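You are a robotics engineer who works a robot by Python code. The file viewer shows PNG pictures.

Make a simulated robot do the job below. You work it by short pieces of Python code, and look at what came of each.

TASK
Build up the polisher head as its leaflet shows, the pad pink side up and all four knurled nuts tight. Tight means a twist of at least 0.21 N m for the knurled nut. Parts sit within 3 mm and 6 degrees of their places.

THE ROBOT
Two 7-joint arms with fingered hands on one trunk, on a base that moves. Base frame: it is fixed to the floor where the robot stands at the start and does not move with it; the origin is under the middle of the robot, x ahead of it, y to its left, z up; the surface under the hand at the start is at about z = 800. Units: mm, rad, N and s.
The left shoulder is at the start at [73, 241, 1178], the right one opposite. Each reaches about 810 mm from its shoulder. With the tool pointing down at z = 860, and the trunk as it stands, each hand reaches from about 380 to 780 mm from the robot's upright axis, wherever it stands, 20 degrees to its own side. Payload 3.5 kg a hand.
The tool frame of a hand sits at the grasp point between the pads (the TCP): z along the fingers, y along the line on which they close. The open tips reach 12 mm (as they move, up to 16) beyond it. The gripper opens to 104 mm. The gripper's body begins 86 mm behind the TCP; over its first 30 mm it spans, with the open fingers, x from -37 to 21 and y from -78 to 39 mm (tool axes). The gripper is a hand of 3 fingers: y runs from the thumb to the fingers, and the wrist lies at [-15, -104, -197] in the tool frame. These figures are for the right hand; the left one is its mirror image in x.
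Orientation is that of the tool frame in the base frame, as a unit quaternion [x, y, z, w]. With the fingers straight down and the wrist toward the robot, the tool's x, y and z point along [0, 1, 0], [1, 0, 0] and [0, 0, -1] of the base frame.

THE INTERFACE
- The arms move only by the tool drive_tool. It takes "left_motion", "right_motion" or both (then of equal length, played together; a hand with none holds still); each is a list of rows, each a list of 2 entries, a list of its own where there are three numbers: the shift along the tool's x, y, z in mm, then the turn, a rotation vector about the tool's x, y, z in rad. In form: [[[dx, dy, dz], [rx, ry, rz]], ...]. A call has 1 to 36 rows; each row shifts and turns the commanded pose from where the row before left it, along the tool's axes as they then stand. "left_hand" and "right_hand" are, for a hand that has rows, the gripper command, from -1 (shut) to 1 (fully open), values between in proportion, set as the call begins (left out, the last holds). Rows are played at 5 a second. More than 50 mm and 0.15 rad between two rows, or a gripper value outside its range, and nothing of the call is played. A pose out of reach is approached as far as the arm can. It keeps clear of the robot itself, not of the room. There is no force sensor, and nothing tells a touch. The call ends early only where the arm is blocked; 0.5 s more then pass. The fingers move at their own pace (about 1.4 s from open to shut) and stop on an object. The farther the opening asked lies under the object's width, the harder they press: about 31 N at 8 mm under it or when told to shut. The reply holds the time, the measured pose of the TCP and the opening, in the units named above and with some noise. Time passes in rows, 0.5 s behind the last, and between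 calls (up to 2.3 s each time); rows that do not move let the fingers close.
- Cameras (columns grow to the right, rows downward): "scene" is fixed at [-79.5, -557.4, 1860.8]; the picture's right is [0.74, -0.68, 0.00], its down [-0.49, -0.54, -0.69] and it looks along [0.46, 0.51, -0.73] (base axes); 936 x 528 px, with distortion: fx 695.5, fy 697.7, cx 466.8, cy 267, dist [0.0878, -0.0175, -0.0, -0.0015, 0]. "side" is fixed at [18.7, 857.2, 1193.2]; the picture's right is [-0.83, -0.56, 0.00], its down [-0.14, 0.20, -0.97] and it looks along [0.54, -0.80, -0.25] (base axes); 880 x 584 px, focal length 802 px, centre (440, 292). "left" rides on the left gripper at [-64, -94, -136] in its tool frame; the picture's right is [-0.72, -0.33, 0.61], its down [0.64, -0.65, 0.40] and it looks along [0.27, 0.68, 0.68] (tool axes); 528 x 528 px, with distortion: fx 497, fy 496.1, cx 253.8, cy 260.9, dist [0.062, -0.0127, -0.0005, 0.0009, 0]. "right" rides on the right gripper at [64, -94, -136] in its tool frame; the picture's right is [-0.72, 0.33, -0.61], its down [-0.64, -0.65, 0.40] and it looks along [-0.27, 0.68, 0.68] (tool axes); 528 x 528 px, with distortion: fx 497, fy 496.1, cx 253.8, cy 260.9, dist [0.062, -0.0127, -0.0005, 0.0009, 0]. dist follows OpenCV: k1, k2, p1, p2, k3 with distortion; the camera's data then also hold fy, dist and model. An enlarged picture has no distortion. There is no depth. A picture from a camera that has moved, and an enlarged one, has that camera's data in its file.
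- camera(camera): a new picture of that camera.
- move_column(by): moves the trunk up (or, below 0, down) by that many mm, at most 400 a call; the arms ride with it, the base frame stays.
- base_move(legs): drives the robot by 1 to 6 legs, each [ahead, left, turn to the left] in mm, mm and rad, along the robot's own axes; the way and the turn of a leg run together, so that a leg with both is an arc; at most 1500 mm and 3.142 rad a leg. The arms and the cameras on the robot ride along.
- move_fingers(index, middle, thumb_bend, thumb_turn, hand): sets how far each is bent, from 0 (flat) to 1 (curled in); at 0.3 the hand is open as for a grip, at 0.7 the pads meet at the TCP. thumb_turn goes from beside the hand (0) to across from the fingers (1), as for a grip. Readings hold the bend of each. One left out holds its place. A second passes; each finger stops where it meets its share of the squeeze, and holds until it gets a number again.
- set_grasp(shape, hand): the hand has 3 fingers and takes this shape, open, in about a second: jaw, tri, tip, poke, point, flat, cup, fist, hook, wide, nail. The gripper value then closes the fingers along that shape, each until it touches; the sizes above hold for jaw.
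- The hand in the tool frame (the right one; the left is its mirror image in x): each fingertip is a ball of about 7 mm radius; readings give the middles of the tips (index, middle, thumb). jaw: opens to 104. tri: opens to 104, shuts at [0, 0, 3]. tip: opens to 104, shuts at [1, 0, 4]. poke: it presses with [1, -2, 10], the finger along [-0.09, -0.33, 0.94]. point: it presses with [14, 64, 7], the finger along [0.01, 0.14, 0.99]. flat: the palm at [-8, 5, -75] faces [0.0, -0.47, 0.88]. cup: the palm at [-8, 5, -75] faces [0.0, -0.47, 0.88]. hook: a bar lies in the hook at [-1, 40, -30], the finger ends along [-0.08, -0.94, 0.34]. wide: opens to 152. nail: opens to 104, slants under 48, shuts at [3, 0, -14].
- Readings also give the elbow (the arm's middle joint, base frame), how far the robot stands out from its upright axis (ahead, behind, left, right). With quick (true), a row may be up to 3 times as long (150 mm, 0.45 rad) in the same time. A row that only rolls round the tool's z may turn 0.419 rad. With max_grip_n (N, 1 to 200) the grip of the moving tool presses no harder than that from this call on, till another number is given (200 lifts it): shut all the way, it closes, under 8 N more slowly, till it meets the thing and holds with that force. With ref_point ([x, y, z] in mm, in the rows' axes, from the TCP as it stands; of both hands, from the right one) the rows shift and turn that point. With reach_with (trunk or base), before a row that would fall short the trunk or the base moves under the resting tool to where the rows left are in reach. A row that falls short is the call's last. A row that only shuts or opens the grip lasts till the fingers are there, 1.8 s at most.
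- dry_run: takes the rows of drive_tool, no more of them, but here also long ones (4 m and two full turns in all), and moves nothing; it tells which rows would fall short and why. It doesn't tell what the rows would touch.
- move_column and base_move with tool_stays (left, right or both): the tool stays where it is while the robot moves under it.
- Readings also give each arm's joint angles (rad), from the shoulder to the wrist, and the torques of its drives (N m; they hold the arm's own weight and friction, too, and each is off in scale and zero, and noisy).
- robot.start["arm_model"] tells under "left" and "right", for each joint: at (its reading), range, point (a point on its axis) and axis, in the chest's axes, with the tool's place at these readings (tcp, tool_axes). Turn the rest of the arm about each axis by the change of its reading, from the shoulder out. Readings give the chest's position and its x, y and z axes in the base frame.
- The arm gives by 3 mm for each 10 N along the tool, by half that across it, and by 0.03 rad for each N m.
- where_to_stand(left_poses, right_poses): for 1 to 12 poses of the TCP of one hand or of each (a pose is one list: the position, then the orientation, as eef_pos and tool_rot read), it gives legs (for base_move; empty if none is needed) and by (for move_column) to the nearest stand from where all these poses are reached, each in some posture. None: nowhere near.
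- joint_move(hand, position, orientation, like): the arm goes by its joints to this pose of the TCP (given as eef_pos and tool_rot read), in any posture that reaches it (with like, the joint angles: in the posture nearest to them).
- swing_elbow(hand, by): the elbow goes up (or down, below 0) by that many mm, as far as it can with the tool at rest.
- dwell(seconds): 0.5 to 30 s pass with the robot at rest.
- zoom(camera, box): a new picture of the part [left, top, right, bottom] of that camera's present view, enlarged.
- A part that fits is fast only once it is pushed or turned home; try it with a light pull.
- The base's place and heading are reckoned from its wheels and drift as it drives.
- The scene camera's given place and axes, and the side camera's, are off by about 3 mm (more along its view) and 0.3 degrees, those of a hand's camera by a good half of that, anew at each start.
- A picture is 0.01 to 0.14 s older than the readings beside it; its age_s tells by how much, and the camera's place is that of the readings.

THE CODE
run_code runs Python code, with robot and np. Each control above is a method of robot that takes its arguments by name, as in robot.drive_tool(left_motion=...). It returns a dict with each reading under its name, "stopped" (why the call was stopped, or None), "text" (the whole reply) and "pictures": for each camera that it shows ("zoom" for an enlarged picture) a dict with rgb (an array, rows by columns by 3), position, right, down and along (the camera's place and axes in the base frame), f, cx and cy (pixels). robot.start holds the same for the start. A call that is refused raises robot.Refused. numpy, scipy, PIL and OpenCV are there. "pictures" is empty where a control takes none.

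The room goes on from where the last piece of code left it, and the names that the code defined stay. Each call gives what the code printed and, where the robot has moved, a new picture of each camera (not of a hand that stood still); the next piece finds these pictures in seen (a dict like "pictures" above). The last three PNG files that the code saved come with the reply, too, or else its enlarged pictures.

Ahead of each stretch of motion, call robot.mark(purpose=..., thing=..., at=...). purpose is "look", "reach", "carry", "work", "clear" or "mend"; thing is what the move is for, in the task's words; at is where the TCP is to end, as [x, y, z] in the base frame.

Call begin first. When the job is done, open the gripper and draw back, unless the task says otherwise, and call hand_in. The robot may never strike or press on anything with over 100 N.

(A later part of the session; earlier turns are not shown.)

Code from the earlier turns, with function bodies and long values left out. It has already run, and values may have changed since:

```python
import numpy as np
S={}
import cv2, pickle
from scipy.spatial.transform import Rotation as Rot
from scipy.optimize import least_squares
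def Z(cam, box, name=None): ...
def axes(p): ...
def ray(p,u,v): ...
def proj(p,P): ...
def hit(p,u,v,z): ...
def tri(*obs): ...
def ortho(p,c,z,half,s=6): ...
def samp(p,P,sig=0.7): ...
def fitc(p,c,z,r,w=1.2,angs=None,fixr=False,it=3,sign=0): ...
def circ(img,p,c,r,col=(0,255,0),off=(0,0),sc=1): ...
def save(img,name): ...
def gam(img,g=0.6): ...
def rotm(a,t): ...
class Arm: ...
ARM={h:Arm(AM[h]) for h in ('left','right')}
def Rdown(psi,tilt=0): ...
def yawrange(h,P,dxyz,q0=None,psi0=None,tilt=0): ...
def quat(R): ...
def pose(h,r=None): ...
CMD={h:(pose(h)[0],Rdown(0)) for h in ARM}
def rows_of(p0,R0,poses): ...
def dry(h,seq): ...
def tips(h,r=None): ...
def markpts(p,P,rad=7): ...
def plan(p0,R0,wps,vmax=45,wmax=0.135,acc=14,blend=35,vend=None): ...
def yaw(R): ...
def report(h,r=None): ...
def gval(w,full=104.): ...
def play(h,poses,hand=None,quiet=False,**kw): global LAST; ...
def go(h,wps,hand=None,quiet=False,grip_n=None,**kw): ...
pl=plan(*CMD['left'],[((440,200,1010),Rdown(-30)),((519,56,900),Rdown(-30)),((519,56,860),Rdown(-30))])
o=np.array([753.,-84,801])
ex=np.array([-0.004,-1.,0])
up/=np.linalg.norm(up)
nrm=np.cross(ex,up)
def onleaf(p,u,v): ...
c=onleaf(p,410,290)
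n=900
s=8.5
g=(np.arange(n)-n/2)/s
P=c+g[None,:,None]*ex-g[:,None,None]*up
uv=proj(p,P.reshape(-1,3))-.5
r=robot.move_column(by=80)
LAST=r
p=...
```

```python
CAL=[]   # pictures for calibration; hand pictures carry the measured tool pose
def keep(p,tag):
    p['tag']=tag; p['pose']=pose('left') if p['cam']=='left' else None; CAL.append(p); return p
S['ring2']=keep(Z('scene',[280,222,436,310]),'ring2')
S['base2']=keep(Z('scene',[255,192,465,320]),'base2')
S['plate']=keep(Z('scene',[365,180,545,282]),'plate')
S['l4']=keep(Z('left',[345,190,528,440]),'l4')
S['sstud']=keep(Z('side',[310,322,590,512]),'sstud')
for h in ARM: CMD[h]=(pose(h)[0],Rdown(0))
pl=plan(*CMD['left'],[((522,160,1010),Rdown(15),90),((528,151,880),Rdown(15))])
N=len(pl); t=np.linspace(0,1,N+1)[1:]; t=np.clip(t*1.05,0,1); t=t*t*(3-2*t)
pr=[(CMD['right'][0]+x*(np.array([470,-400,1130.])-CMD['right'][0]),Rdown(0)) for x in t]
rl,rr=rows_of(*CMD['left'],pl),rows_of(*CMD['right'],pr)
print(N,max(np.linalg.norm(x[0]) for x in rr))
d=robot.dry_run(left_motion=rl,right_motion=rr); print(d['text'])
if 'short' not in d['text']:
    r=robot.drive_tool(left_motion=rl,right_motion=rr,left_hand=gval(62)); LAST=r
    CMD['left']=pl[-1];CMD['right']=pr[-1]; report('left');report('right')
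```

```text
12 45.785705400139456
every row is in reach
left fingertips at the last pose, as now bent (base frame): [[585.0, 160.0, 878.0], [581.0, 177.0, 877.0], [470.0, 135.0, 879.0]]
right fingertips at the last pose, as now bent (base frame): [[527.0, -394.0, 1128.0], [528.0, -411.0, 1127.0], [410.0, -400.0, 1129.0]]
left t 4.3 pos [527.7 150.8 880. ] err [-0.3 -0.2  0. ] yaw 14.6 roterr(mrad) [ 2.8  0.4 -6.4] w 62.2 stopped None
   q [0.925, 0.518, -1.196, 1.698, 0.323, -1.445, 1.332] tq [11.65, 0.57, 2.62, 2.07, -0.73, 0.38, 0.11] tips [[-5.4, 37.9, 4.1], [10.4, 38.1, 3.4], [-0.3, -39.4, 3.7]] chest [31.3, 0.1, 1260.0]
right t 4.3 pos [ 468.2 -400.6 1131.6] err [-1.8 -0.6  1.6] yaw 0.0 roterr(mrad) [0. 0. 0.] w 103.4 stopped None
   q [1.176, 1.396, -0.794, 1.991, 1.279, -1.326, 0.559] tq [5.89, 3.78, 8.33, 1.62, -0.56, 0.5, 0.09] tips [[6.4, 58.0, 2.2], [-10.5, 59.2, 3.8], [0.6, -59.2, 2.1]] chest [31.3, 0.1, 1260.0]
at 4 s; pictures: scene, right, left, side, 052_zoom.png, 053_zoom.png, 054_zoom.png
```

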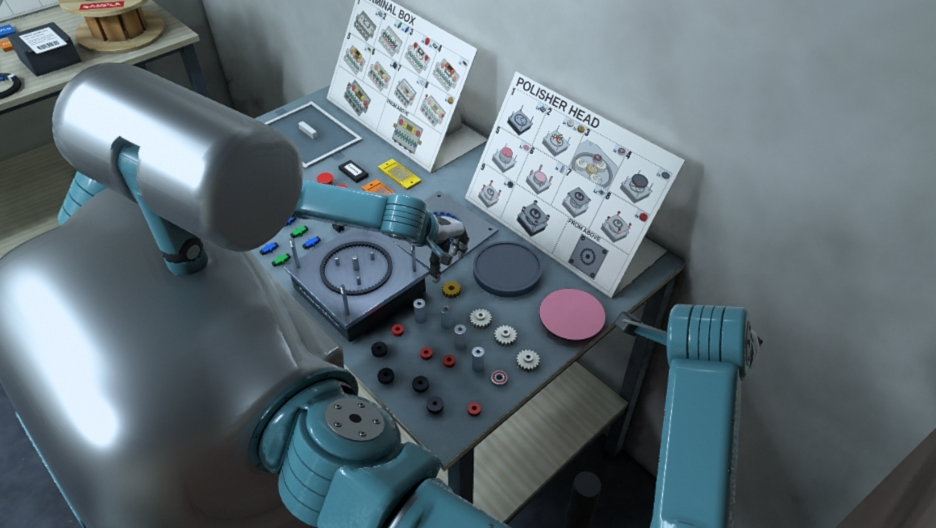

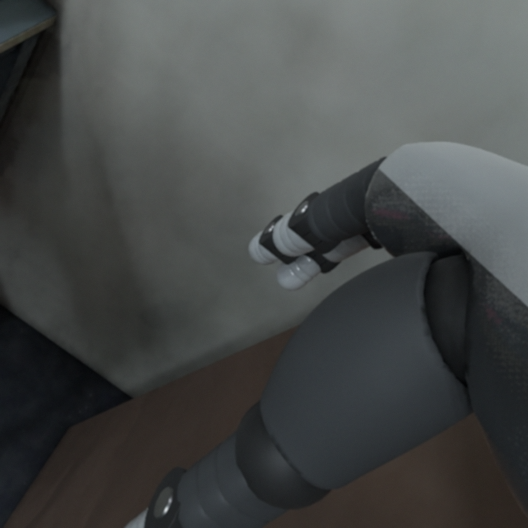

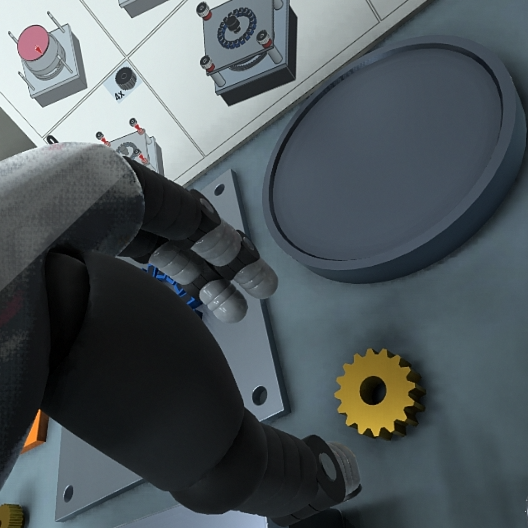

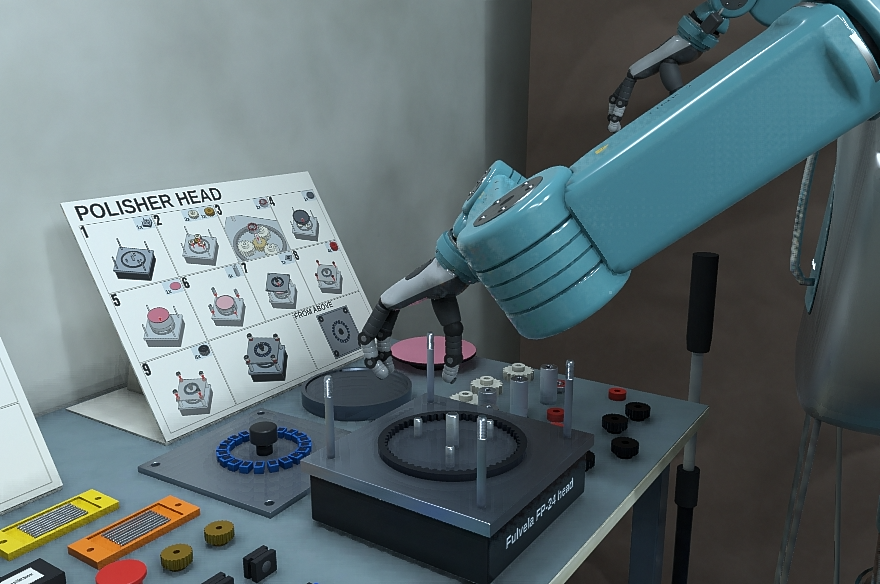

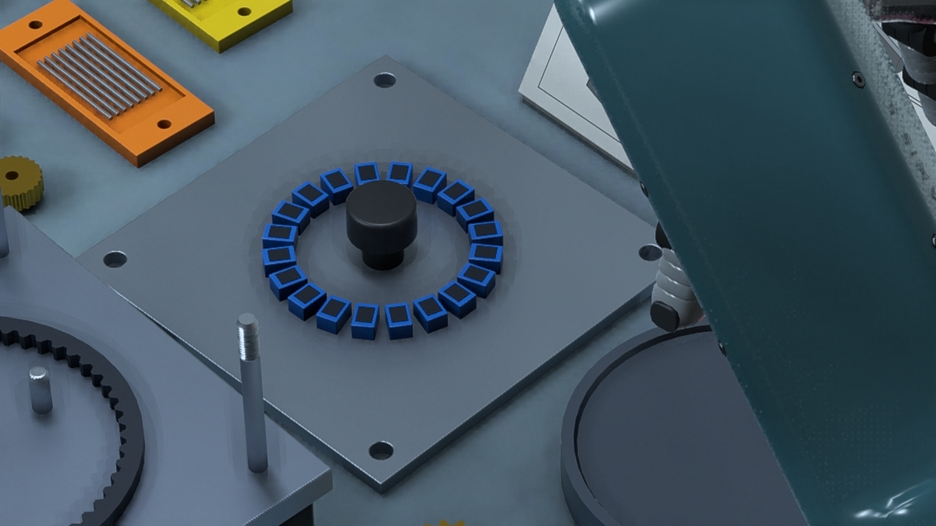

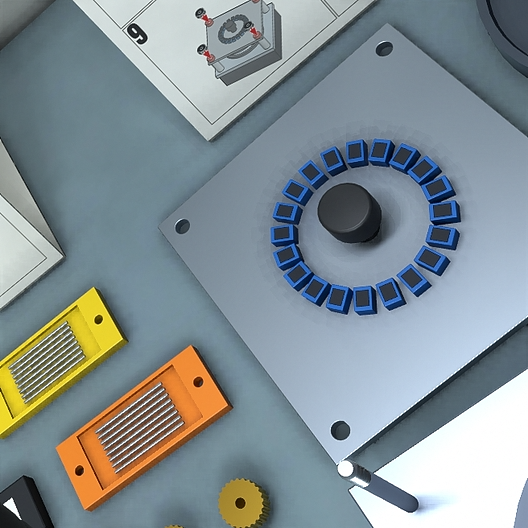

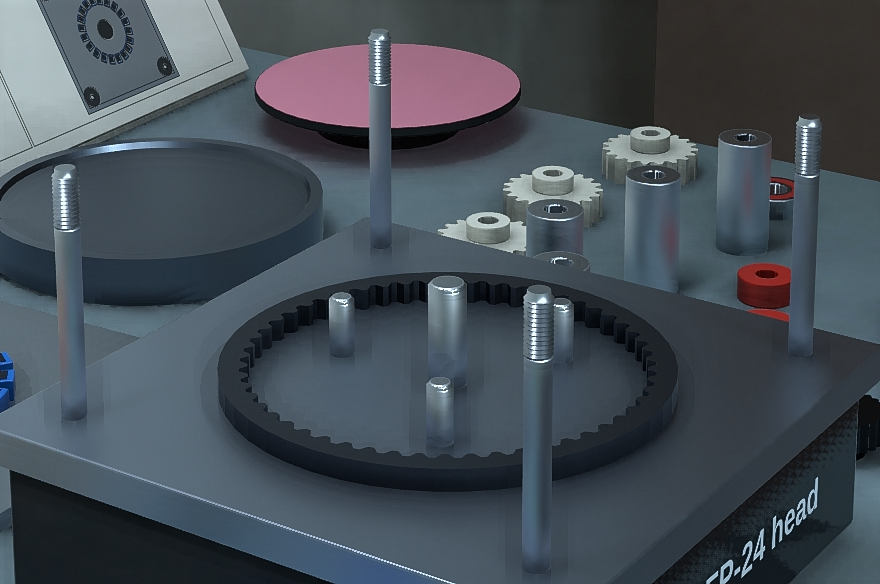

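```python
S['l5']=keep(Z('left',[225,320,445,470],'a.png'),'l5')
S['l6']=keep(Z('left',[200,20,528,300],'b.png'),'l6')
S['pp']=keep(Z('scene',[440,232,640,345],'c.png'),'pp')
S['l7']=keep(Z('left',[0,440,110,528]),'l7')
S['tips2']=keep(Z('side',[340,300,487,397]),'tips2')
S['tips2s']=keep(Z('scene',[380,215,536,303]),'tips2s')
S['nuts2']=keep(Z('scene',[360,335,526,428]),'nuts2')
for k,ps in [('l1',pose('left',robot.start)),('l4',S['l4']['pose']),('l5',S['l5']['pose'])]:
    p,R=ps; print(k,R.T@(S[k]['position']-p),(R.T@axes(S[k]).T).T.ravel().round(4).tolist())
```

```text
l1 [ -63.49  -93.39 -135.88] [-0.7179, -0.325, 0.6156, 0.6417, -0.6518, 0.4042, 0.2699, 0.6853, 0.6765]
l4 [ -63.49  -93.89 -136.38] [-0.7184, -0.3263, 0.6143, 0.6413, -0.6529, 0.4031, 0.2695, 0.6835, 0.6783]
l5 [ -64.81  -93.87 -134.92] [-0.7203, -0.3231, 0.6138, 0.6388, -0.6539, 0.4055, 0.2703, 0.6841, 0.6774]
at 4 s; pictures: a.png, b.png, c.png
```

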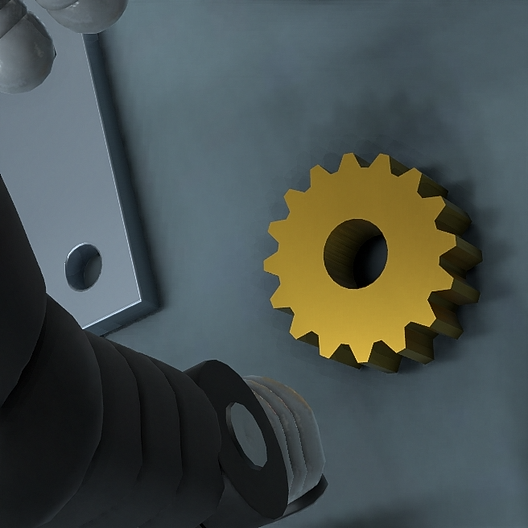

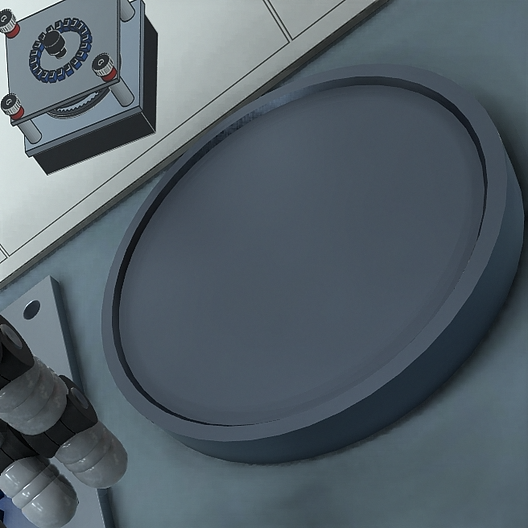

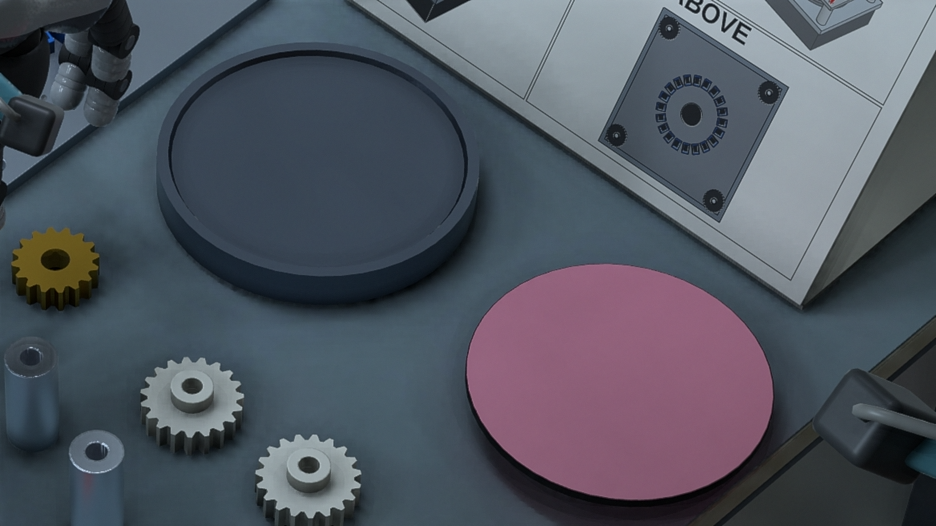

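```python
CORR={c:np.zeros(6) for c in ('scene','side','left','right')}
def corr(p,x=None):
    if p.get('corrected'): p=p['raw']
    x=CORR[p['cam']] if x is None else x
    A=axes(p); A2=Rot.from_rotvec(x[:3]).as_matrix()@A
    q=dict(p); q.update(position=np.array(p['position'])+A.T@x[3:],right=A2[0],down=A2[1],along=A2[2],corrected=True,raw=p); return q
OBS=[]; TH=[]
def thumb(p,c,r,label='',n=120):
    uv=proj(p,c); d=(c-p['position'])@axes(p)[2]; R=max(r*p['f']/d*1.6,14); sc=n/(2*R)
    img=cv2.warpAffine(p['rgb'],np.array([[sc,0,-(uv[0]-R)*sc+sc/2-.5],[0,sc,-(uv[1]-R)*sc+sc/2-.5]]),(n,n),flags=cv2.INTER_CUBIC)
    img=gam(img,0.75); circ(img,p,c,r,off=uv-R,sc=sc); cv2.putText(img,label,(2,10),0,0.35,(255,255,0),1); return img
def montage(ims,name,w=8):
    ims=list(ims); w=min(w,len(ims))
    while len(ims)%w: ims.append(np.zeros_like(ims[0]))
    save(np.vstack([np.hstack(ims[i:i+w]) for i in range(0,len(ims),w)]),name)
def feat(p,name,uv,z,r,w=0.9,fit=True,sig=0.12,**kw):
    q=corr(p); c=hit(q,*uv,z) if len(uv)==2 else np.array(uv,float); res=0
    if fit: c,r,res=fitc(q,c,z,r,w=w,**kw)
    OBS.append(dict(p=q['raw'],name=name,uv=proj(q,c),sig=sig if fit else 0.35,r=r)); TH.append(thumb(q,c,r,name+' %.2f'%r))
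    return c,r,res
for k in S: S[k].setdefault('tag',k)
F=feat
# scene
for n,uv in [('hFL',(384,80)),('hNL',(115,259)),('hNR',(381,450))]: F(S['plate'],n,uv,805,5)
F(S['sun'],'sun',(308,136),812,6.2); F(S['sun'],'g1',(484,298),819,9); F(S['g23'],'g2',(394,131),819,9); F(S['g23'],'g3',(530,279),819,9)
F(S['sun'],'sp1',(116,229),848,11.5);F(S['sun'],'sp2',(277,261),848,11.5);F(S['sun'],'sp3',(361,382),848,11.5);F(S['g23'],'sp4',(229,248),848,11.5)
F(S['nuts'],'c1',(298,21),810,4.3);F(S['nuts'],'c2',(457,150),810,4.3);F(S['nuts'],'c3',(584,192),810,4.3)
for n,uv in [('n1',(195,126)),('n2',(232,273)),('n3',(425,318)),('n4',(506,434))]: F(S['nuts'],n,uv,816,4.1)
F(S['g23'],'brg',(356,400),810,12)
F(S['pp'],'pad',(620,381),821,63,w=2,angs=np.arange(-50,130,3));F(S['pp'],'platen',(318,158),821,70,w=2)
F(S['ring'],'ring',hit(S['ring'],427,262,866)+[-0.5,-1,8],874,70,w=2,angs=np.r_[-130:80:3])
for n,uv,z,r in [('pC',(416,192),899,5),('p1',(518,162),885,3),('p2',(308,196),885,3),('p3',(435,309),885,3),('sFR',(760,101),943,3),('sNR',(342,362),943,3)]: F(S['ring'],n,uv,z,r,w=0.6,fixr=True,sig=0.2)
# side
for n,uv in [('hFR',(501,113)),('hFL',(97,309)),('hNL',(533,456))]: F(S['s4'],n,uv,805,5)
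F(S['s1'],'g1',(532,430),819,9);F(S['s1'],'g2',(654,341),819,9);F(S['s2'],'g3',(115,74),819,9)
F(S['s1'],'sp2',(659,409),848,11.5);F(S['s2'],'sp3',(120,141),848,11.5);F(S['s2'],'sp4',(266,81),848,11.5)
F(S['s2'],'c3',(300,298),810,4.3);F(S['s2'],'c4',(598,198),810,4.3)
for n,uv in [('n2',(635,449)),('n3',(586,333)),('n4',(697,274))]: F(S['s2'],n,uv,816,4.1)
F(S['s1'],'pad',(341,170),821,63,w=3);F(S['s5'],'platen',(421,205),821,70,w=3)
F(S['s3'],'ring',hit(S['s3'],427,287,866)+[-1.5,2,8],874,70,w=2.5,angs=np.r_[-110:20:3])
for n,uv,z,r in [('pC',(426,106),899,5),('p1',(236,132),885,3),('p2',(412,283),885,3),('p3',(630,141),885,3),('sNL',(589,119),943,3)]: F(S['s3'],n,uv,z,r,w=0.6,fixr=True,sig=0.2)
F(S['s1'],'sFR',(325,72),943,3,w=.6,fixr=True,sig=.2);F(S['s2'],'sNR',(367,48),943,3,w=.6,fixr=True,sig=.2);F(S['s5'],'sFL',(253,156),943,3,w=.6,fixr=True,sig=.2)
# left
for n,uv in [('hFR',(327,45)),('hFL',(102,251)),('hNL',(268,474))]: F(S['l1'],n,uv,805,5,sig=.2)
for n,uv in [('hFR',(384,48)),('hFL',(182,226)),('hNL',(340,430))]: F(S['l4'],n,uv,805,5,sig=.25)
F(S['l2'],'sFL',(147,121),943,3,w=.6);F(S['l4'],'sFL',(344,468),943,3,w=.6,sig=.2)
F(S['l5'],'sun',(355,253),812,6.2);F(S['l5'],'hNR',(83,267),805,5);F(S['l6'],'hFR',(31,309),805,5);F(S['l6'],'platen',(310,235),821,70,w=6,it=6)
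montage(TH,'a.png',10); print(len(TH))
save(np.hstack([S['base2']['rgb'],S['l7']['rgb'][:526]]),'b.png')
```

```text
Traceback (most recent call last):
  File "code22", line 35, in <module>
    for n,uv in [('hFR',(501,113)),('hFL',(97,309)),('hNL',(533,456))]: F(S['s4'],n,uv,805,5)
                                                                        ~^^^^^^^^^^^^^^^^^^^^
  File "code22", line 18, in feat
    q=corr(p); c=hit(q,*uv,z) if len(uv)==2 else np.array(uv,float); res=0
  File "code22", line 5, in corr
    x=CORR[p['cam']] if x is None else x
           ~^^^^^^^
KeyError: 'cam'
at 4 s; pictures: none, as the robot has not moved
```

```python
for k in ('base','gears'): S[k]['cam']='scene'
for k in ('sbase','s1','s2','s3','s4','s5'): S[k]['cam']='side'
S['r1']['cam']='right'
for n,uv in [('hFR',(501,113)),('hFL',(97,309)),('hNL',(533,456))]: F(S['s4'],n,uv,805,5)
F(S['s1'],'g1',(532,430),819,9);F(S['s1'],'g2',(654,341),819,9);F(S['s2'],'g3',(115,74),819,9)
F(S['s1'],'sp2',(659,409),848,11.5);F(S['s2'],'sp3',(120,141),848,11.5);F(S['s2'],'sp4',(266,81),848,11.5)
F(S['s2'],'c3',(300,298),810,4.3);F(S['s2'],'c4',(598,198),810,4.3)
for n,uv in [('n2',(635,449)),('n3',(586,333)),('n4',(697,274))]: F(S['s2'],n,uv,816,4.1)
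F(S['s1'],'pad',(341,170),821,63,w=3);F(S['s5'],'platen',(421,205),821,70,w=3)
F(S['s3'],'ring',hit(S['s3'],427,287,866)+[-1.5,2,8],874,70,w=2.5,angs=np.r_[-110:20:3])
for n,uv,z,r in [('pC',(426,106),899,5),('p1',(236,132),885,3),('p2',(412,283),885,3),('p3',(630,141),885,3),('sNL',(589,119),943,3)]: F(S['s3'],n,uv,z,r,w=0.6,fixr=True,sig=0.2)
F(S['s1'],'sFR',(325,72),943,3,w=.6,fixr=True,sig=.2);F(S['s2'],'sNR',(367,48),943,3,w=.6,fixr=True,sig=.2);F(S['s5'],'sFL',(253,156),943,3,w=.6,fixr=True,sig=.2)
for n,uv in [('hFR',(327,45)),('hFL',(102,251)),('hNL',(268,474))]: F(S['l1'],n,uv,805,5,sig=.2)
for n,uv in [('hFR',(384,48)),('hFL',(182,226)),('hNL',(340,430))]: F(S['l4'],n,uv,805,5,sig=.25)
F(S['l2'],'sFL',(147,121),943,3,w=.6);F(S['l4'],'sFL',(344,468),943,3,w=.6,sig=.2)
F(S['l5'],'sun',(355,253),812,6.2);F(S['l5'],'hNR',(83,267),805,5);F(S['l6'],'hFR',(31,309),805,5);F(S['l6'],'platen',(310,235),821,70,w=6,it=6)
montage(TH,'a.png',10); print(len(TH))
save(np.hstack([S['base2']['rgb'],S['l7']['rgb'][:526]]),'b.png')
```

```text
65
at 4 s; pictures: a.png, b.png
```

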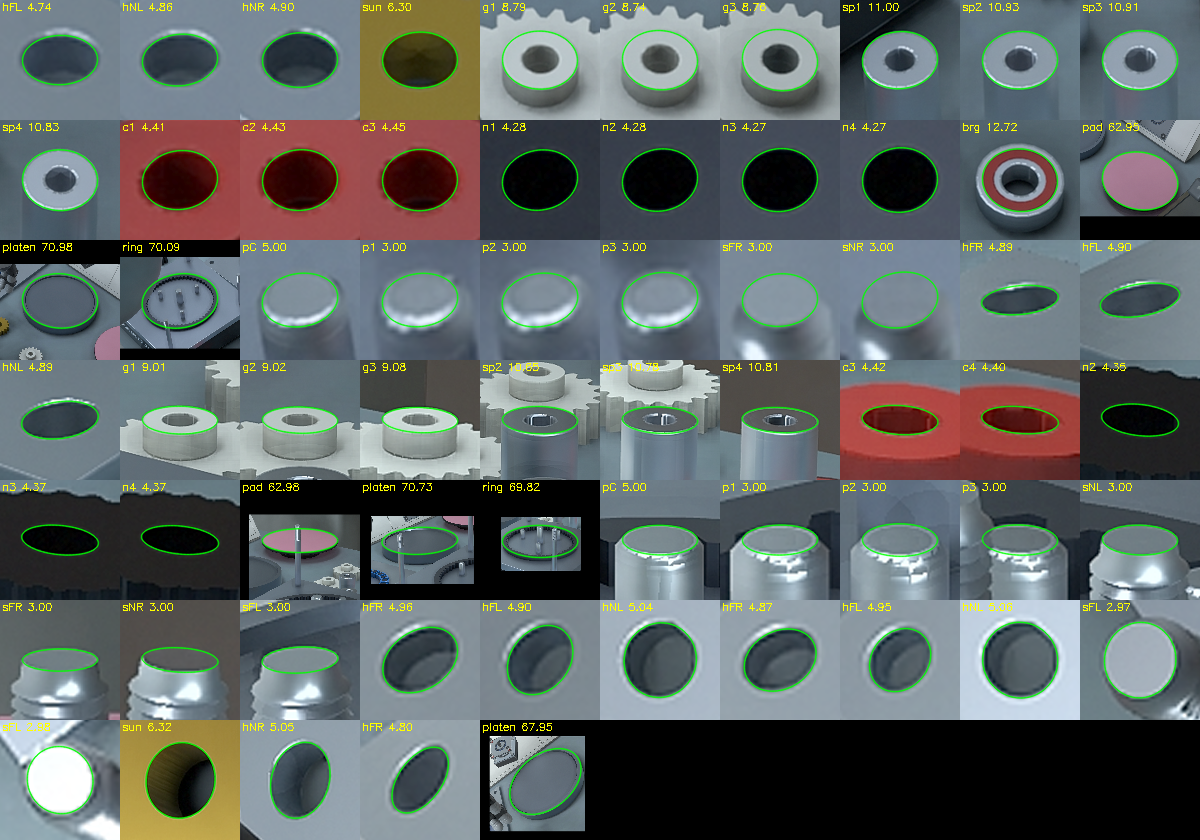

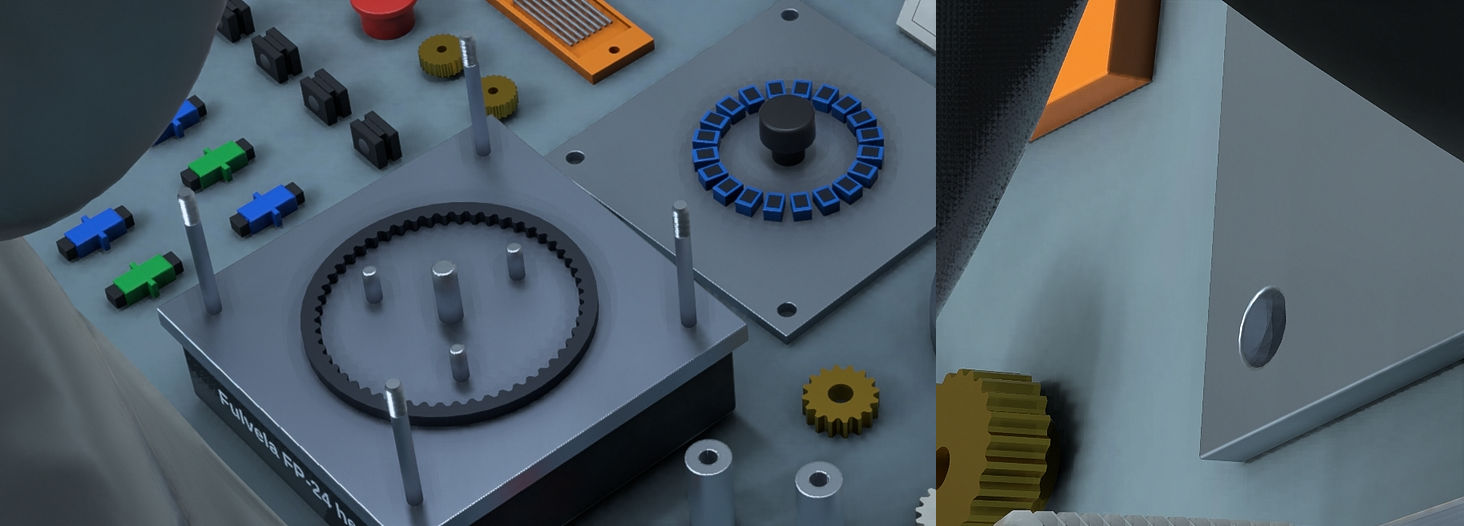

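```python
OBS.pop(); TH=[]
F(S['base2'],'sFL',(465,41),943,3,w=.6,fixr=True,sig=.3);F(S['base2'],'sNL',(185,192),943,3,w=.6,fixr=True,sig=.3)
F(S['l7'],'hNL',(1262-936,326),805,5);F(S['nuts2'],'c4',hit(S['s2'],598,198,810)+[-2,-1,0],810,4.4,w=3,it=5)
GROUPS=[('hFL','hFR','hNL','hNR'),('g1','g2','g3'),('sp1','sp2','sp3','sp4'),('c1','c2','c3','c4'),('n1','n2','n3','n4'),('p1','p2','p3'),('sFL','sFR','sNL','sNR')]
PT={}; POSE_E={}
def posekey(p): return tuple(np.round(p['position'],1)) if p['cam']=='left' else None
def BA(psig=(0.0004,0.15),verbose=True):
    names=sorted({o['name'] for o in OBS}); cams=['scene','side','left']
    pk=sorted({posekey(o['p']) for o in OBS}-{None})
    for n in names:
        if n not in PT:
            ob=[o for o in OBS if o['name']==n]
            if len({o['p']['cam'] for o in ob})>1: PT[n]=tri(*[(corr(o['p']),*o['uv']) for o in ob])[0]
            else: PT[n]=hit(corr(ob[0]['p']),*ob[0]['uv'],812)
    x0=np.r_[np.concatenate([CORR[c] for c in cams]),np.zeros(6*len(pk)),np.concatenate([PT[n] for n in names])]
    A=np.array([axes(o['p']) for o in OBS]);O=np.array([o['p']['position'] for o in OBS])
    D=np.array([[(o['uv'][0]-o['p']['cx'])/o['p']['f'],(o['uv'][1]-o['p']['cy'])/o['p']['f']] for o in OBS])
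    ci=np.array([cams.index(o['p']['cam']) for o in OBS]);ni=np.array([names.index(o['name']) for o in OBS]);sg=np.array([o['sig'] for o in OBS])
    pi=np.array([pk.index(posekey(o['p'])) if posekey(o['p']) else len(pk) for o in OBS])
    pr=np.array([[.004]*3+[3,3,6]]*2+[[.003]*3+[1.7,1.7,3]])
    def parts(x): return x[:18].reshape(3,6),x[18:18+6*len(pk)].reshape(-1,6),x[18+6*len(pk):].reshape(-1,3)
    def res(x):
        C,E,P=parts(x); X=C[ci]+np.vstack([E,np.zeros(6)])[pi]
        q=np.einsum('nij,nj->ni',A,P[ni]-O)-X[:,3:]; q=Rot.from_rotvec(X[:,:3]).apply(q)
        return q[:,:2]-D*q[:,2:]
    def f(x):
        C,E,P=parts(x); r=res(x)/sg[:,None]; r=r/(1+(r**2).sum(1,keepdims=True)/9)**.25
        out=[r.ravel(),(C/pr).ravel(),(E/np.array([psig[0]]*3+[psig[1]]*3)).ravel()]
        g=lambda n:P[names.index(n)]
        for G in GROUPS:
            z=np.array([g(n)[2] for n in G if n in names]); out.append((z-z.mean())/0.05)
        ctr=np.mean([g(n)[:2] for n in GROUPS[-1]],0)
        out+= [(g('pC')[:2]-ctr)/.08,(g('ring')[:2]-ctr)/.08,(np.mean([g(n)[:2] for n in GROUPS[-2]],0)-ctr)/.08,(g('sFL')+g('sNR')-g('sFR')-g('sNL'))[:2]/.05]
        out.append(np.array([g('brg')[2]-g('c1')[2]])/1.0)
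        return np.concatenate(out)
    s=least_squares(f,x0,x_scale='jac'); C,E,P=parts(s.x)
    for i,c in enumerate(cams): CORR[c]=C[i].copy()
    for i,n in enumerate(names): PT[n]=P[i].copy()
    for i,k in enumerate(pk): POSE_E[k]=E[i].copy()
    cov=np.linalg.inv(s.jac.T@s.jac); sd=np.sqrt(np.diag(cov))[18+6*len(pk):].reshape(-1,3)
    R=res(s.x); e=np.linalg.norm(R,axis=1)
    print('cost',round(2*s.cost,1),'n',len(OBS),'rms',np.sqrt((e**2).mean()).round(2),'worst',[(OBS[i]['name'],OBS[i]['p'].get('tag'),e[i].round(2)) for i in np.argsort(-e)[:5]])
    for c in cams: print(c,CORR[c][:3]*1000,CORR[c][3:])
    print('pose errs',np.array([np.r_[v[:3]*1000,v[3:]] for v in E]).std(0), 'sd pC',sd[names.index('pC')])
    if verbose: print({n:PT[n].round(1).tolist() for n in names})
BA()
montage(TH,'a.png')
```

```text
cost 75.1 n 68 rms 0.46 worst [('sFL', 'base2', np.float64(3.72)), ('sNL', 'base2', np.float64(0.32)), ('sFR', 'ring', np.float64(0.24)), ('sFL', 'l4', np.float64(0.21)), ('pC', 'ring', np.float64(0.19))]
scene [-0.22 -6.19 -4.5 ] [-0.89  1.52 -0.1 ]
side [-0.36 -0.39 -3.02] [ 2.77 -0.35  3.52]
left [0.34 0.92 0.25] [ 0.11 -0.93 -0.06]
pose errs [0.6  0.06 0.19 0.02 0.18 0.03] sd pC [1.4  1.19 1.65]
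{'brg': [453.3, -72.1, 809.6], 'c1': [388.5, 138.6, 809.6], 'c2': [392.6, 59.9, 809.6], 'c3': [412.4, 18.2, 809.6], 'c4': [376.2, -87.6, 809.6], 'g1': [522.9, 49.9, 818.6], 'g2': [529.0, -12.1, 818.6], 'g3': [518.7, -80.7, 818.6], 'hFL': [704.1, 377.5, 806.6], 'hFR': [713.1, 217.6, 806.6], 'hNL': [544.2, 368.6, 806.6], 'hNR': [553.2, 208.5, 806.6], 'n1': [332.6, 123.4, 815.6], 'n2': [304.8, 68.6, 815.6], 'n3': [339.2, 12.8, 815.6], 'n4': [330.0, -37.1, 815.6], 'p1': [437.7, 271.3, 884.7], 'p2': [378.3, 305.5, 884.7], 'p3': [378.3, 237.0, 884.7], 'pC': [398.1, 271.3, 898.6], 'pad': [654.3, -68.6, 820.6], 'platen': [653.5, 106.1, 820.3], 'ring': [398.0, 271.3, 872.7], 'sFL': [478.1, 351.3, 943.8], 'sFR': [478.3, 191.2, 943.8], 'sNL': [317.9, 351.4, 943.8], 'sNR': [318.1, 191.3, 943.8], 'sp1': [440.0, 133.1, 847.7], 'sp2': [468.6, 88.2, 847.7], 'sp3': [455.2, 34.5, 847.7], 'sp4': [444.6, -24.9, 847.7], 'sun': [532.1, 144.5, 812.4]}
at 4 s; pictures: a.png
```

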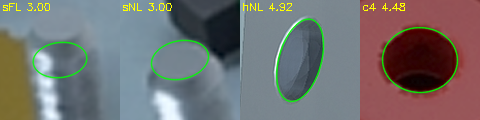

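```python
OBS[:]=[o for o in OBS if not(o['name']=='sFL' and o['p'].get('tag')=='base2')]
MOUNT=[]
def note_mount(r=None,pic=None):
    r=r or LAST; pic=pic or r['pictures'].get('left')
    if pic is None: return
    p,R=pose('left',r); MOUNT.append((R.T@(pic['position']-p),axes(pic)@R))
note_mount(robot.start); note_mount(LAST)
p,R=S['l4']['pose']; MOUNT.append((R.T@(S['l4']['position']-p),axes(S['l4'])@R))
def toolpose(pic):
    pic=pic.get('raw',pic); t=np.mean([m[0] for m in MOUNT],0); M=Rot.from_matrix([m[1] for m in MOUNT]).mean().as_matrix()
    R=axes(pic).T@M; return np.array(pic['position'])-R@t,R
_play=play
def play(h,poses,hand=None,quiet=False,**kw):
    r=_play(h,poses,hand,quiet,**kw)
    if h=='left' and 'left' in r['pictures']:
        note_mount(r); p,R=toolpose(r['pictures']['left'])
        if not quiet: print('   cam-derived',p,'err',p-CMD[h][0],'rot',(Rot.from_matrix(R@CMD[h][1].T).as_rotvec()*1000).round(1))
    return r
def grip(hand,n=None,rows=1,quiet=False,h='left'):
    kw={} if n is None else {'max_grip_n':n}
    return play(h,[CMD[h]]*rows,hand,quiet,**kw)
def over(P,z,psi,off=(2,0)):
    R=Rdown(psi); q=np.array([P[0],P[1],z])-R@np.array([off[0],off[1],0.]); return q,R
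TZ=799.7
q,R=over(PT['sun'],813.2,15)
robot.mark(purpose='reach',thing='gold sun gear',at=q.tolist())
go('left',[(q+[0,0,30],R,15),(q,R)],acc=10)
S['l8']=keep(Z('left',[150,270,350,470],'a.png'),'l8')
grip(-1,15)
S['l9']=keep(Z('left',[150,270,350,470],'b.png'),'l9')
```

```text
left t 5.8 pos [532.4 143.  814. ] err [-0.18  0.41  0.8 ] yaw 14.6 roterr(mrad) [ 2.8  0.4 -6.4] w 62.2 stopped None
   q [0.846, 0.44, -1.229, 1.503, 0.223, -1.285, 1.356] tq [11.7, -0.02, 2.25, 2.43, -0.65, 0.33, 0.09] tips [[-5.4, 37.9, 4.1], [10.4, 38.1, 3.4], [-0.3, -39.4, 3.7]] chest [31.3, 0.1, 1260.0]
left t 7.8 pos [532.5 143.  814. ] err [-0.08  0.41  0.8 ] yaw 14.6 roterr(mrad) [ 2.8  0.4 -6.4] w 26.5 stopped None
   q [0.846, 0.44, -1.229, 1.503, 0.222, -1.285, 1.358] tq [12.22, 0.1, 2.37, 2.51, -0.63, 0.25, 0.07] tips [[-5.7, 18.6, 3.8], [11.7, 21.1, 3.8], [0.5, -22.2, 2.8]] chest [31.4, 0.1, 1260.0]
at 8 s; pictures: scene, left, side, a.png, b.png
```

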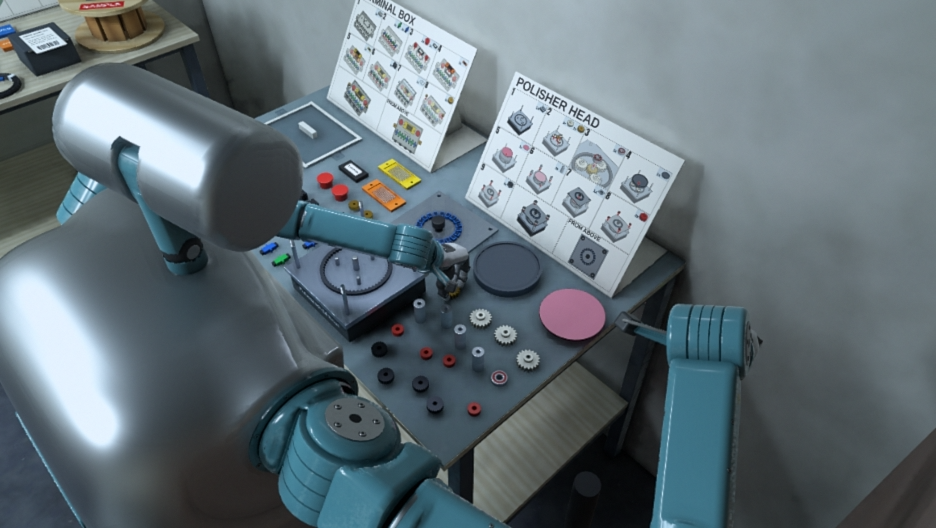

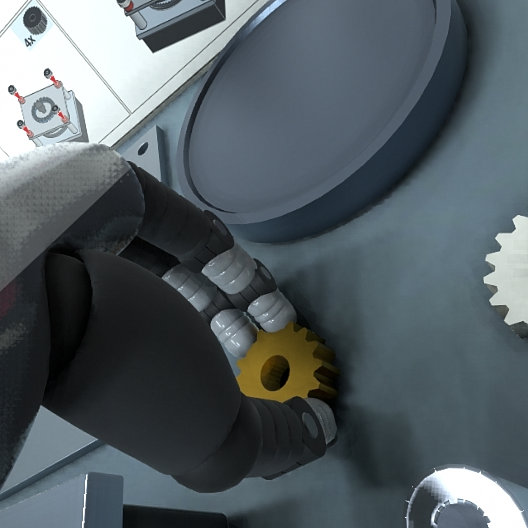

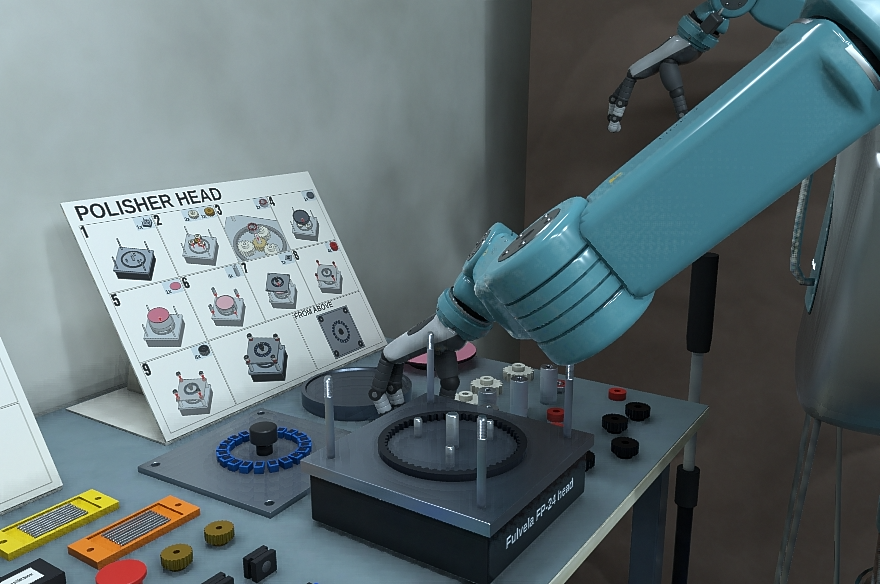

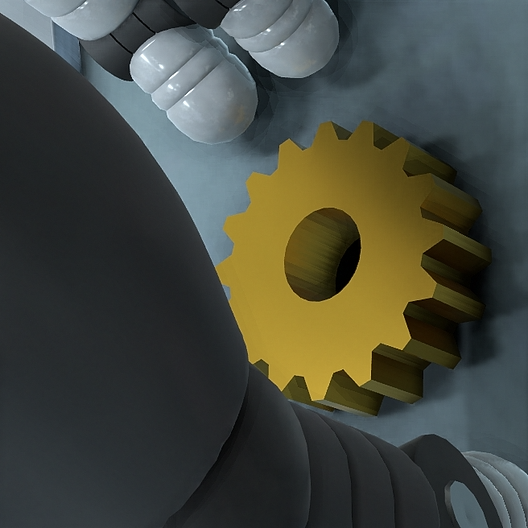

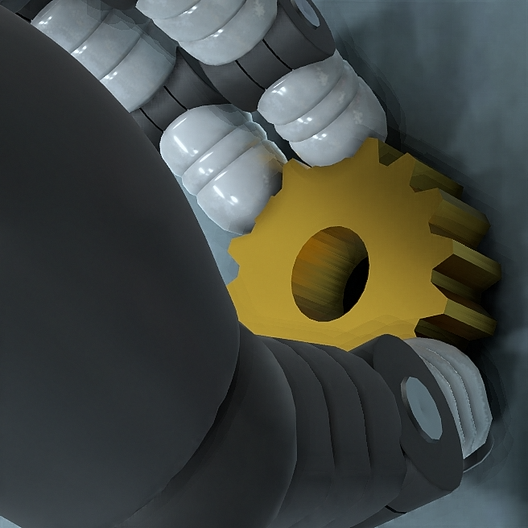

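```python
def hand_zoom(Pt,half,name=None,cam='left'):
    """zoom of a camera round a base-frame point; half = half width in mm"""
    full=dict(robot.camera(camera=cam)['pictures'][cam]); full['cam']=cam; q=corr(full)
    x=(np.array(Pt)-q['position'])@axes(q).T; n=x[:2]/x[2]; k=1
    if 'dist' in full: r2=n@n; k=1+full['dist'][0]*r2+full['dist'][1]*r2*r2
    u,v=full['cx']+full['f']*n[0]*k,full['cy']+full['f']*n[1]*k; H,W=full['rgb'].shape[:2]
    hp=half*full['f']/x[2]; hx=min(max(hp*max(W/H,1),W/12),W/2); hy=min(hx*H/W,H/2)
    u=np.clip(u,hx,W-hx);v=np.clip(v,hy,H-hy)
    p=Z(cam,[u-hx,v-hy,u+hx,v+hy],name); p['tag']=cam+str(LAST.get('clock'))
    if cam=='left':
        p['pose']=pose('left')
        if not MOUNT or getattr(hand_zoom,'t',None)!=LAST.get('clock'): note_mount(LAST,p); hand_zoom.t=LAST.get('clock')
    return p
def inhand(p,guess,r,w=1.5,**kw):
    """guess: tool-frame centre of a circle of the held part; its tool z is kept"""
    tp,R=toolpose(p); c=tp+R@np.array(guess); c,r,res=fitc(corr(p),c,c[2],r,w=w,**kw)
    return R.T@(c-tp),r,res,c
note_mount(LAST,S['l9'])
TH=[];F(S['l8'],'sun',PT['sun'],812.4,6.3,w=1.5)
c,r_,res=fitc(corr(S['l9']),hit(corr(S['l9']),330,273,812.4),812.4,6.3); tp,R=toolpose(S['l9']); IH=R.T@(c-tp); print(c,r_,res,'tool',tp,yaw(R),'inhand',IH, 'before',fitc(corr(S['l8']),PT['sun'],812.4,6.3))
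q,R=over(PT['pC'],898.6+14.3+7,37.5,IH)
wps=[((CMD['left'][0][0],CMD['left'][0][1],990),Rdown(18),60),((q[0],q[1],990),R,50),(q,R)]
d=dry('left',[w[:2] for w in wps]+[(q-[0,0,42],R)]); print(d['text'])
if 'short' not in d['text']:
    robot.mark(purpose='carry',thing='gold sun gear',at=[q[0],q[1],880])
    go('left',wps)
    h=hand_zoom(CMD['left'][0]-[0,0,15],65,'a.png'); print(inhand(h,IH,6.3),toolpose(h)[0])
    s=hand_zoom(PT['pC'],45,'b.png','side')
```

```text
[528.22 143.99 812.4 ] 6.366737807357289 0.023172515544228788 tool [531.24 142.05 814.28] 14.683938340734704 inhand [ 2.63 -2.43  1.88] before (array([531.18, 144.63, 812.4 ]), np.float64(6.367402021854791), np.float64(0.020555106166139248))
every row is in reach
left fingertips at the last pose, as now bent (base frame): [[419.0, 277.0, 875.0], [410.0, 291.0, 875.0], [382.0, 256.0, 876.0]]
left t 10.6 pos [401.  269.3 919.9] err [-0.63 -1.35  0.  ] yaw 37.3 roterr(mrad) [ 3.6  2.7 -3.8] w 26.1 stopped None
   q [0.702, 0.918, -1.047, 2.281, 0.332, -1.819, 1.703] tq [8.06, 3.21, 2.4, 2.32, -0.85, 0.08, 0.15] tips [[-5.7, 18.6, 3.8], [11.6, 20.1, 4.6], [-0.2, -24.5, 2.9]] chest [31.4, 0.1, 1259.9]
(array([ 2.55, -3.04,  1.88]), np.float64(6.307276120161132), np.float64(0.04799649975645308), array([397.03, 269.41, 917.66])) [401.   269.21 919.53]
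at 11 s; pictures: scene, left, side, a.png, b.png
```

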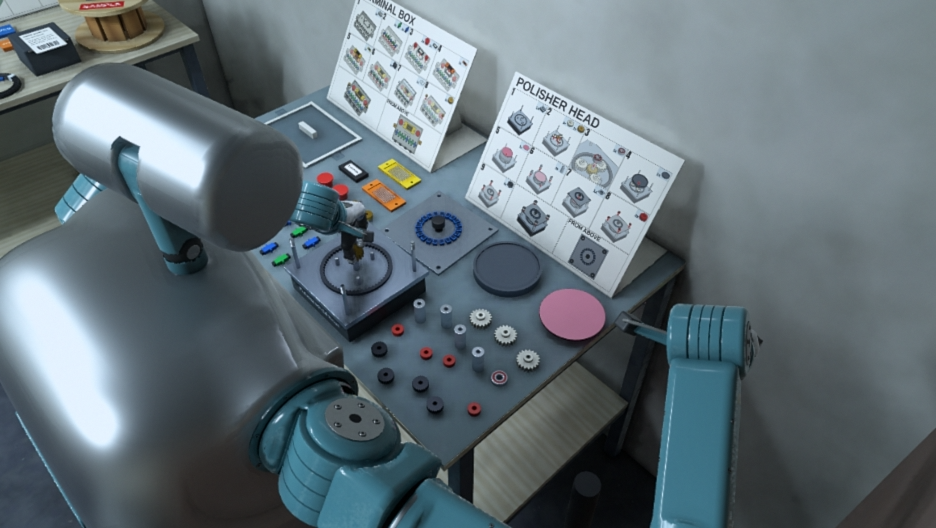

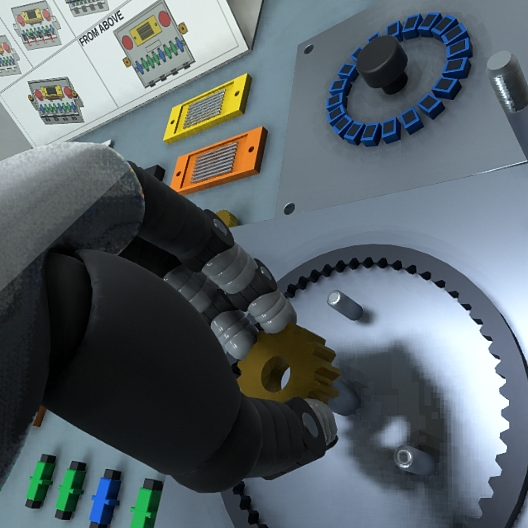

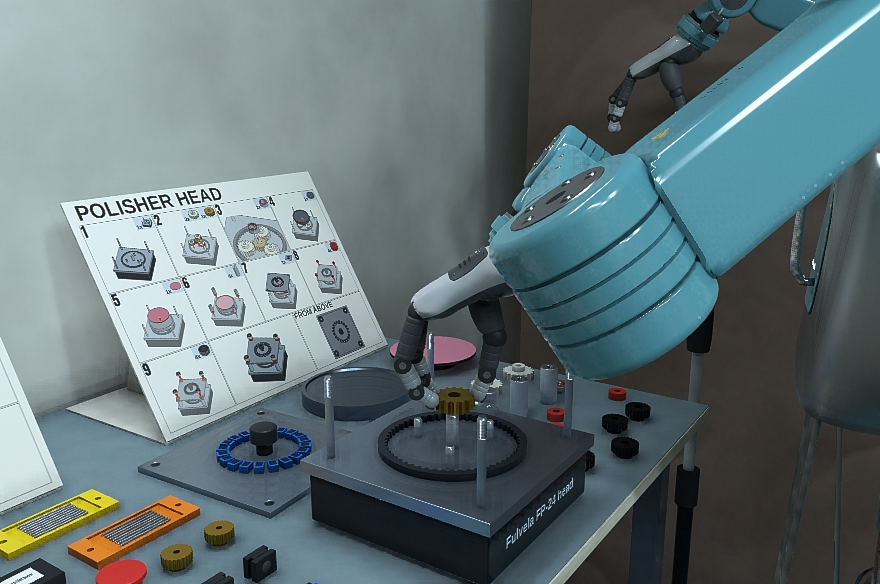

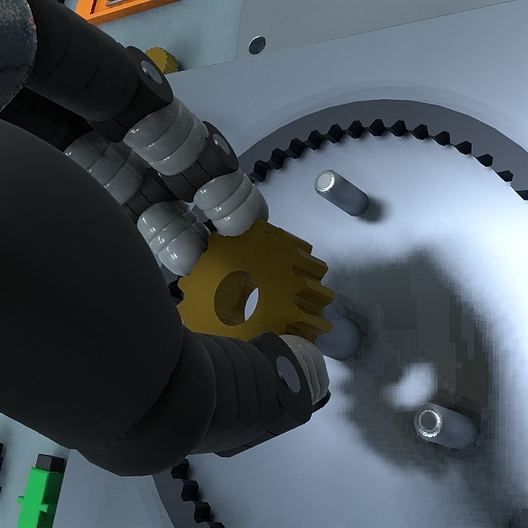

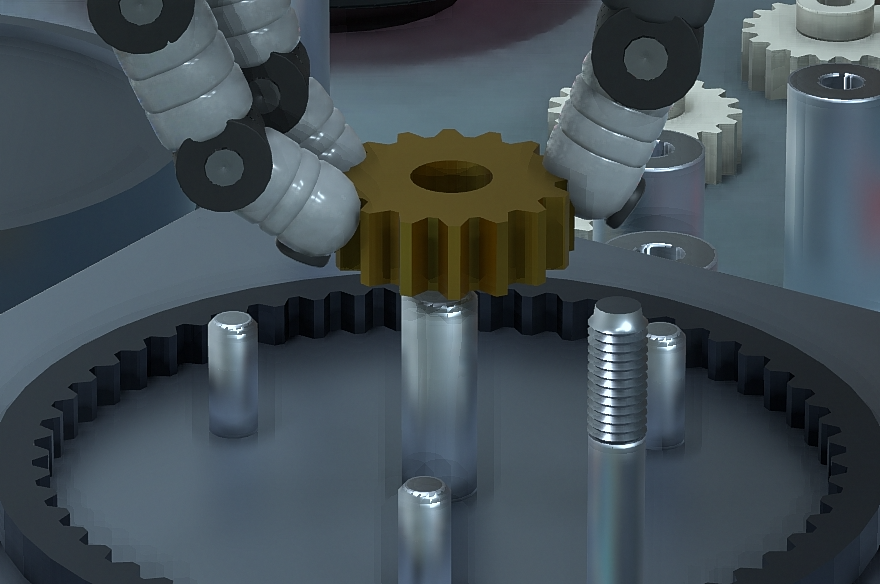

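```python
TH=[]
F(h,'p1',PT['p1'],PT['p1'][2],3,w=1.0,fixr=False);F(h,'p3',PT['p3'],PT['p3'][2],3,w=1.0);F(h,'hNL',PT['hNL'],PT['hNL'][2],5,w=1.5,sig=.2)
h2=hand_zoom(PT['sFR'],15); F(h2,'sFR',PT['sFR'],PT['sFR'][2],3,w=1.0)
h3=hand_zoom(PT['hFL'],40); F(h3,'hFL',PT['hFL'],PT['hFL'][2],5,w=2,sig=.2)
F(h,'ring',PT['ring'],PT['ring'][2],70,w=1.5,angs=np.r_[-25:35:2],fixr=True,sig=.5)
BA(verbose=False); print({k:PT[k] for k in ('pC','p1','p2','p3','sFL','sFR','sNR','sNL','g1')})
def tricirc(views,c,r,w=1.5,show=True):
    """views: list of (picture, angles or None); horizontal circle seen in two or more pictures"""
    c=np.array(c,float)
    for it in range(3):
        ob=[];rs=[];th=[]
        for p,an in views:
            q=corr(p); cc,rr,res=fitc(q,c,c[2],r,w=w,angs=an); ob.append((q,*proj(q,cc))); rs.append(round(rr,2)); th.append(thumb(q,cc,rr,'%.2f'%rr))
        c,e=tri(*ob); w=max(w*.6,.7)
    if show: TH.extend(th)
    return c,e,rs
c,e,rs=tricirc([(h,None),(s,None)],[397,269.4,917.7],6.35); print(c,e,rs,'to pin',PT['pC']-c)
montage(TH,'a.png')
```

```text
cost 60.6 n 74 rms 0.12 worst [('p3', 'ring', np.float64(0.39)), ('ring', 'left10.6', np.float64(0.35)), ('sNL', 'base2', np.float64(0.27)), ('p3', 's3', np.float64(0.24)), ('sFL', 's5', np.float64(0.22))]
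scene [-0.03 -7.22 -5.05] [-1.62  0.96  1.99]
side [ 0.14 -0.88 -2.96] [ 1.3  -0.45  4.67]
left [ 0.59  0.9  -0.17] [ 0.13 -1.82  1.59]
pose errs [0.49 0.14 0.18 0.02 0.18 0.04] sd pC [0.57 0.56 1.61]
{'pC': array([399.38, 271.36, 898.22]), 'p1': array([438.85, 271.14, 884.33]), 'p2': array([379.67, 305.5 , 884.34]), 'p3': array([379.52, 237.57, 884.35]), 'sFL': array([479.44, 351.18, 943.43]), 'sFR': array([479.49, 191.27, 943.44]), 'sNR': array([319.34, 191.58, 943.43]), 'sNL': array([319.29, 351.5 , 943.44]), 'g1': array([523.91,  50.14, 818.19])}
[398.24 270.05 917.15] [0.13 0.13] [np.float64(6.3), np.float64(6.47)] to pin [  1.14   1.31 -18.93]
at 11 s; pictures: a.png
```

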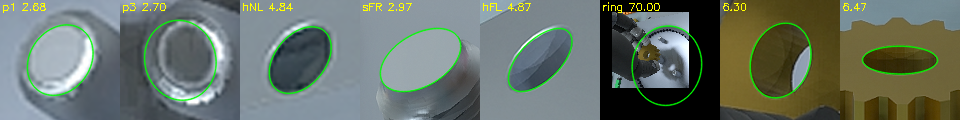

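```python
OBS[:]=[o for o in OBS if not(o['name']=='p3' and o['p']['cam']=='left')]
BA(verbose=False)
TH=[]; c,e,rs=tricirc([(h,None),(s,None)],c,6.35); d=PT['pC']-c; print(d)
def rel(steps,hand=None,quiet=False,h='left',**kw):
    p,R=CMD[h]; out=[]
    for s_ in steps:
        p=p+np.array(s_[:3],float)
        if len(s_)>3: R=rotm(np.array([0,0,1.]),np.radians(s_[3]))@R
        out.append((p,R))
    return play(h,out,hand,quiet,**kw)
def zerr(): return pose('left')[0][2]-CMD['left'][0][2]
rel([(d[0],d[1],-2),(0,0,-2),(0,0,-2.5),(0,0,-3),(0,0,-4)])
h=hand_zoom(CMD['left'][0]-[0,0,5],30); s=hand_zoom(PT['pC']-[0,0,10],45,'b.png','side')
ih=inhand(h,IH,6.3); print(ih)
if zerr()<1.2 and np.linalg.norm(ih[0][:2]-IH[:2])<2.5:
    rel([(0,0,-7),(0,0,-8),(0,0,-6),(0,0,-3),(0,0,-1.2)])
    s=hand_zoom(PT['pC']-[0,0,15],45,'c.png','side')
```

```text
cost 51.3 n 73 rms 0.11 worst [('ring', 'left10.6', np.float64(0.42)), ('sNL', 'base2', np.float64(0.27)), ('pC', 'ring', np.float64(0.22)), ('ring', 's3', np.float64(0.2)), ('sFL', 'l4', np.float64(0.19))]
scene [-0.34 -7.09 -4.77] [-1.21  1.26  2.59]
side [ 0.2  -0.57 -2.88] [ 1.34 -0.55  4.94]
left [ 0.65  0.92 -0.36] [ 0.1  -2.08  1.77]
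pose errs [0.49 0.1  0.15 0.02 0.18 0.04] sd pC [0.58 0.6  1.61]
[  1.2    1.14 -19.02]
left t 11.9 pos [401.9 270.1 908.4] err [-0.93 -1.7   2.  ] yaw 37.2 roterr(mrad) [ 3.6  2.7 -5.6] w 26.1 stopped None
   q [0.679, 0.918, -1.059, 2.253, 0.305, -1.78, 1.707] tq [7.95, 3.16, 2.35, 1.98, -0.84, 0.07, 0.08] tips [[-5.7, 18.6, 3.8], [11.6, 20.1, 4.6], [-0.2, -24.5, 2.9]] chest [31.4, 0.1, 1259.9]
(array([ 1.79, -1.57,  1.88]), np.float64(6.254633648040033), np.float64(0.04943265232712821), array([400.37, 271.26, 904.82]))
at 12 s; pictures: scene, left, side, b.png
```

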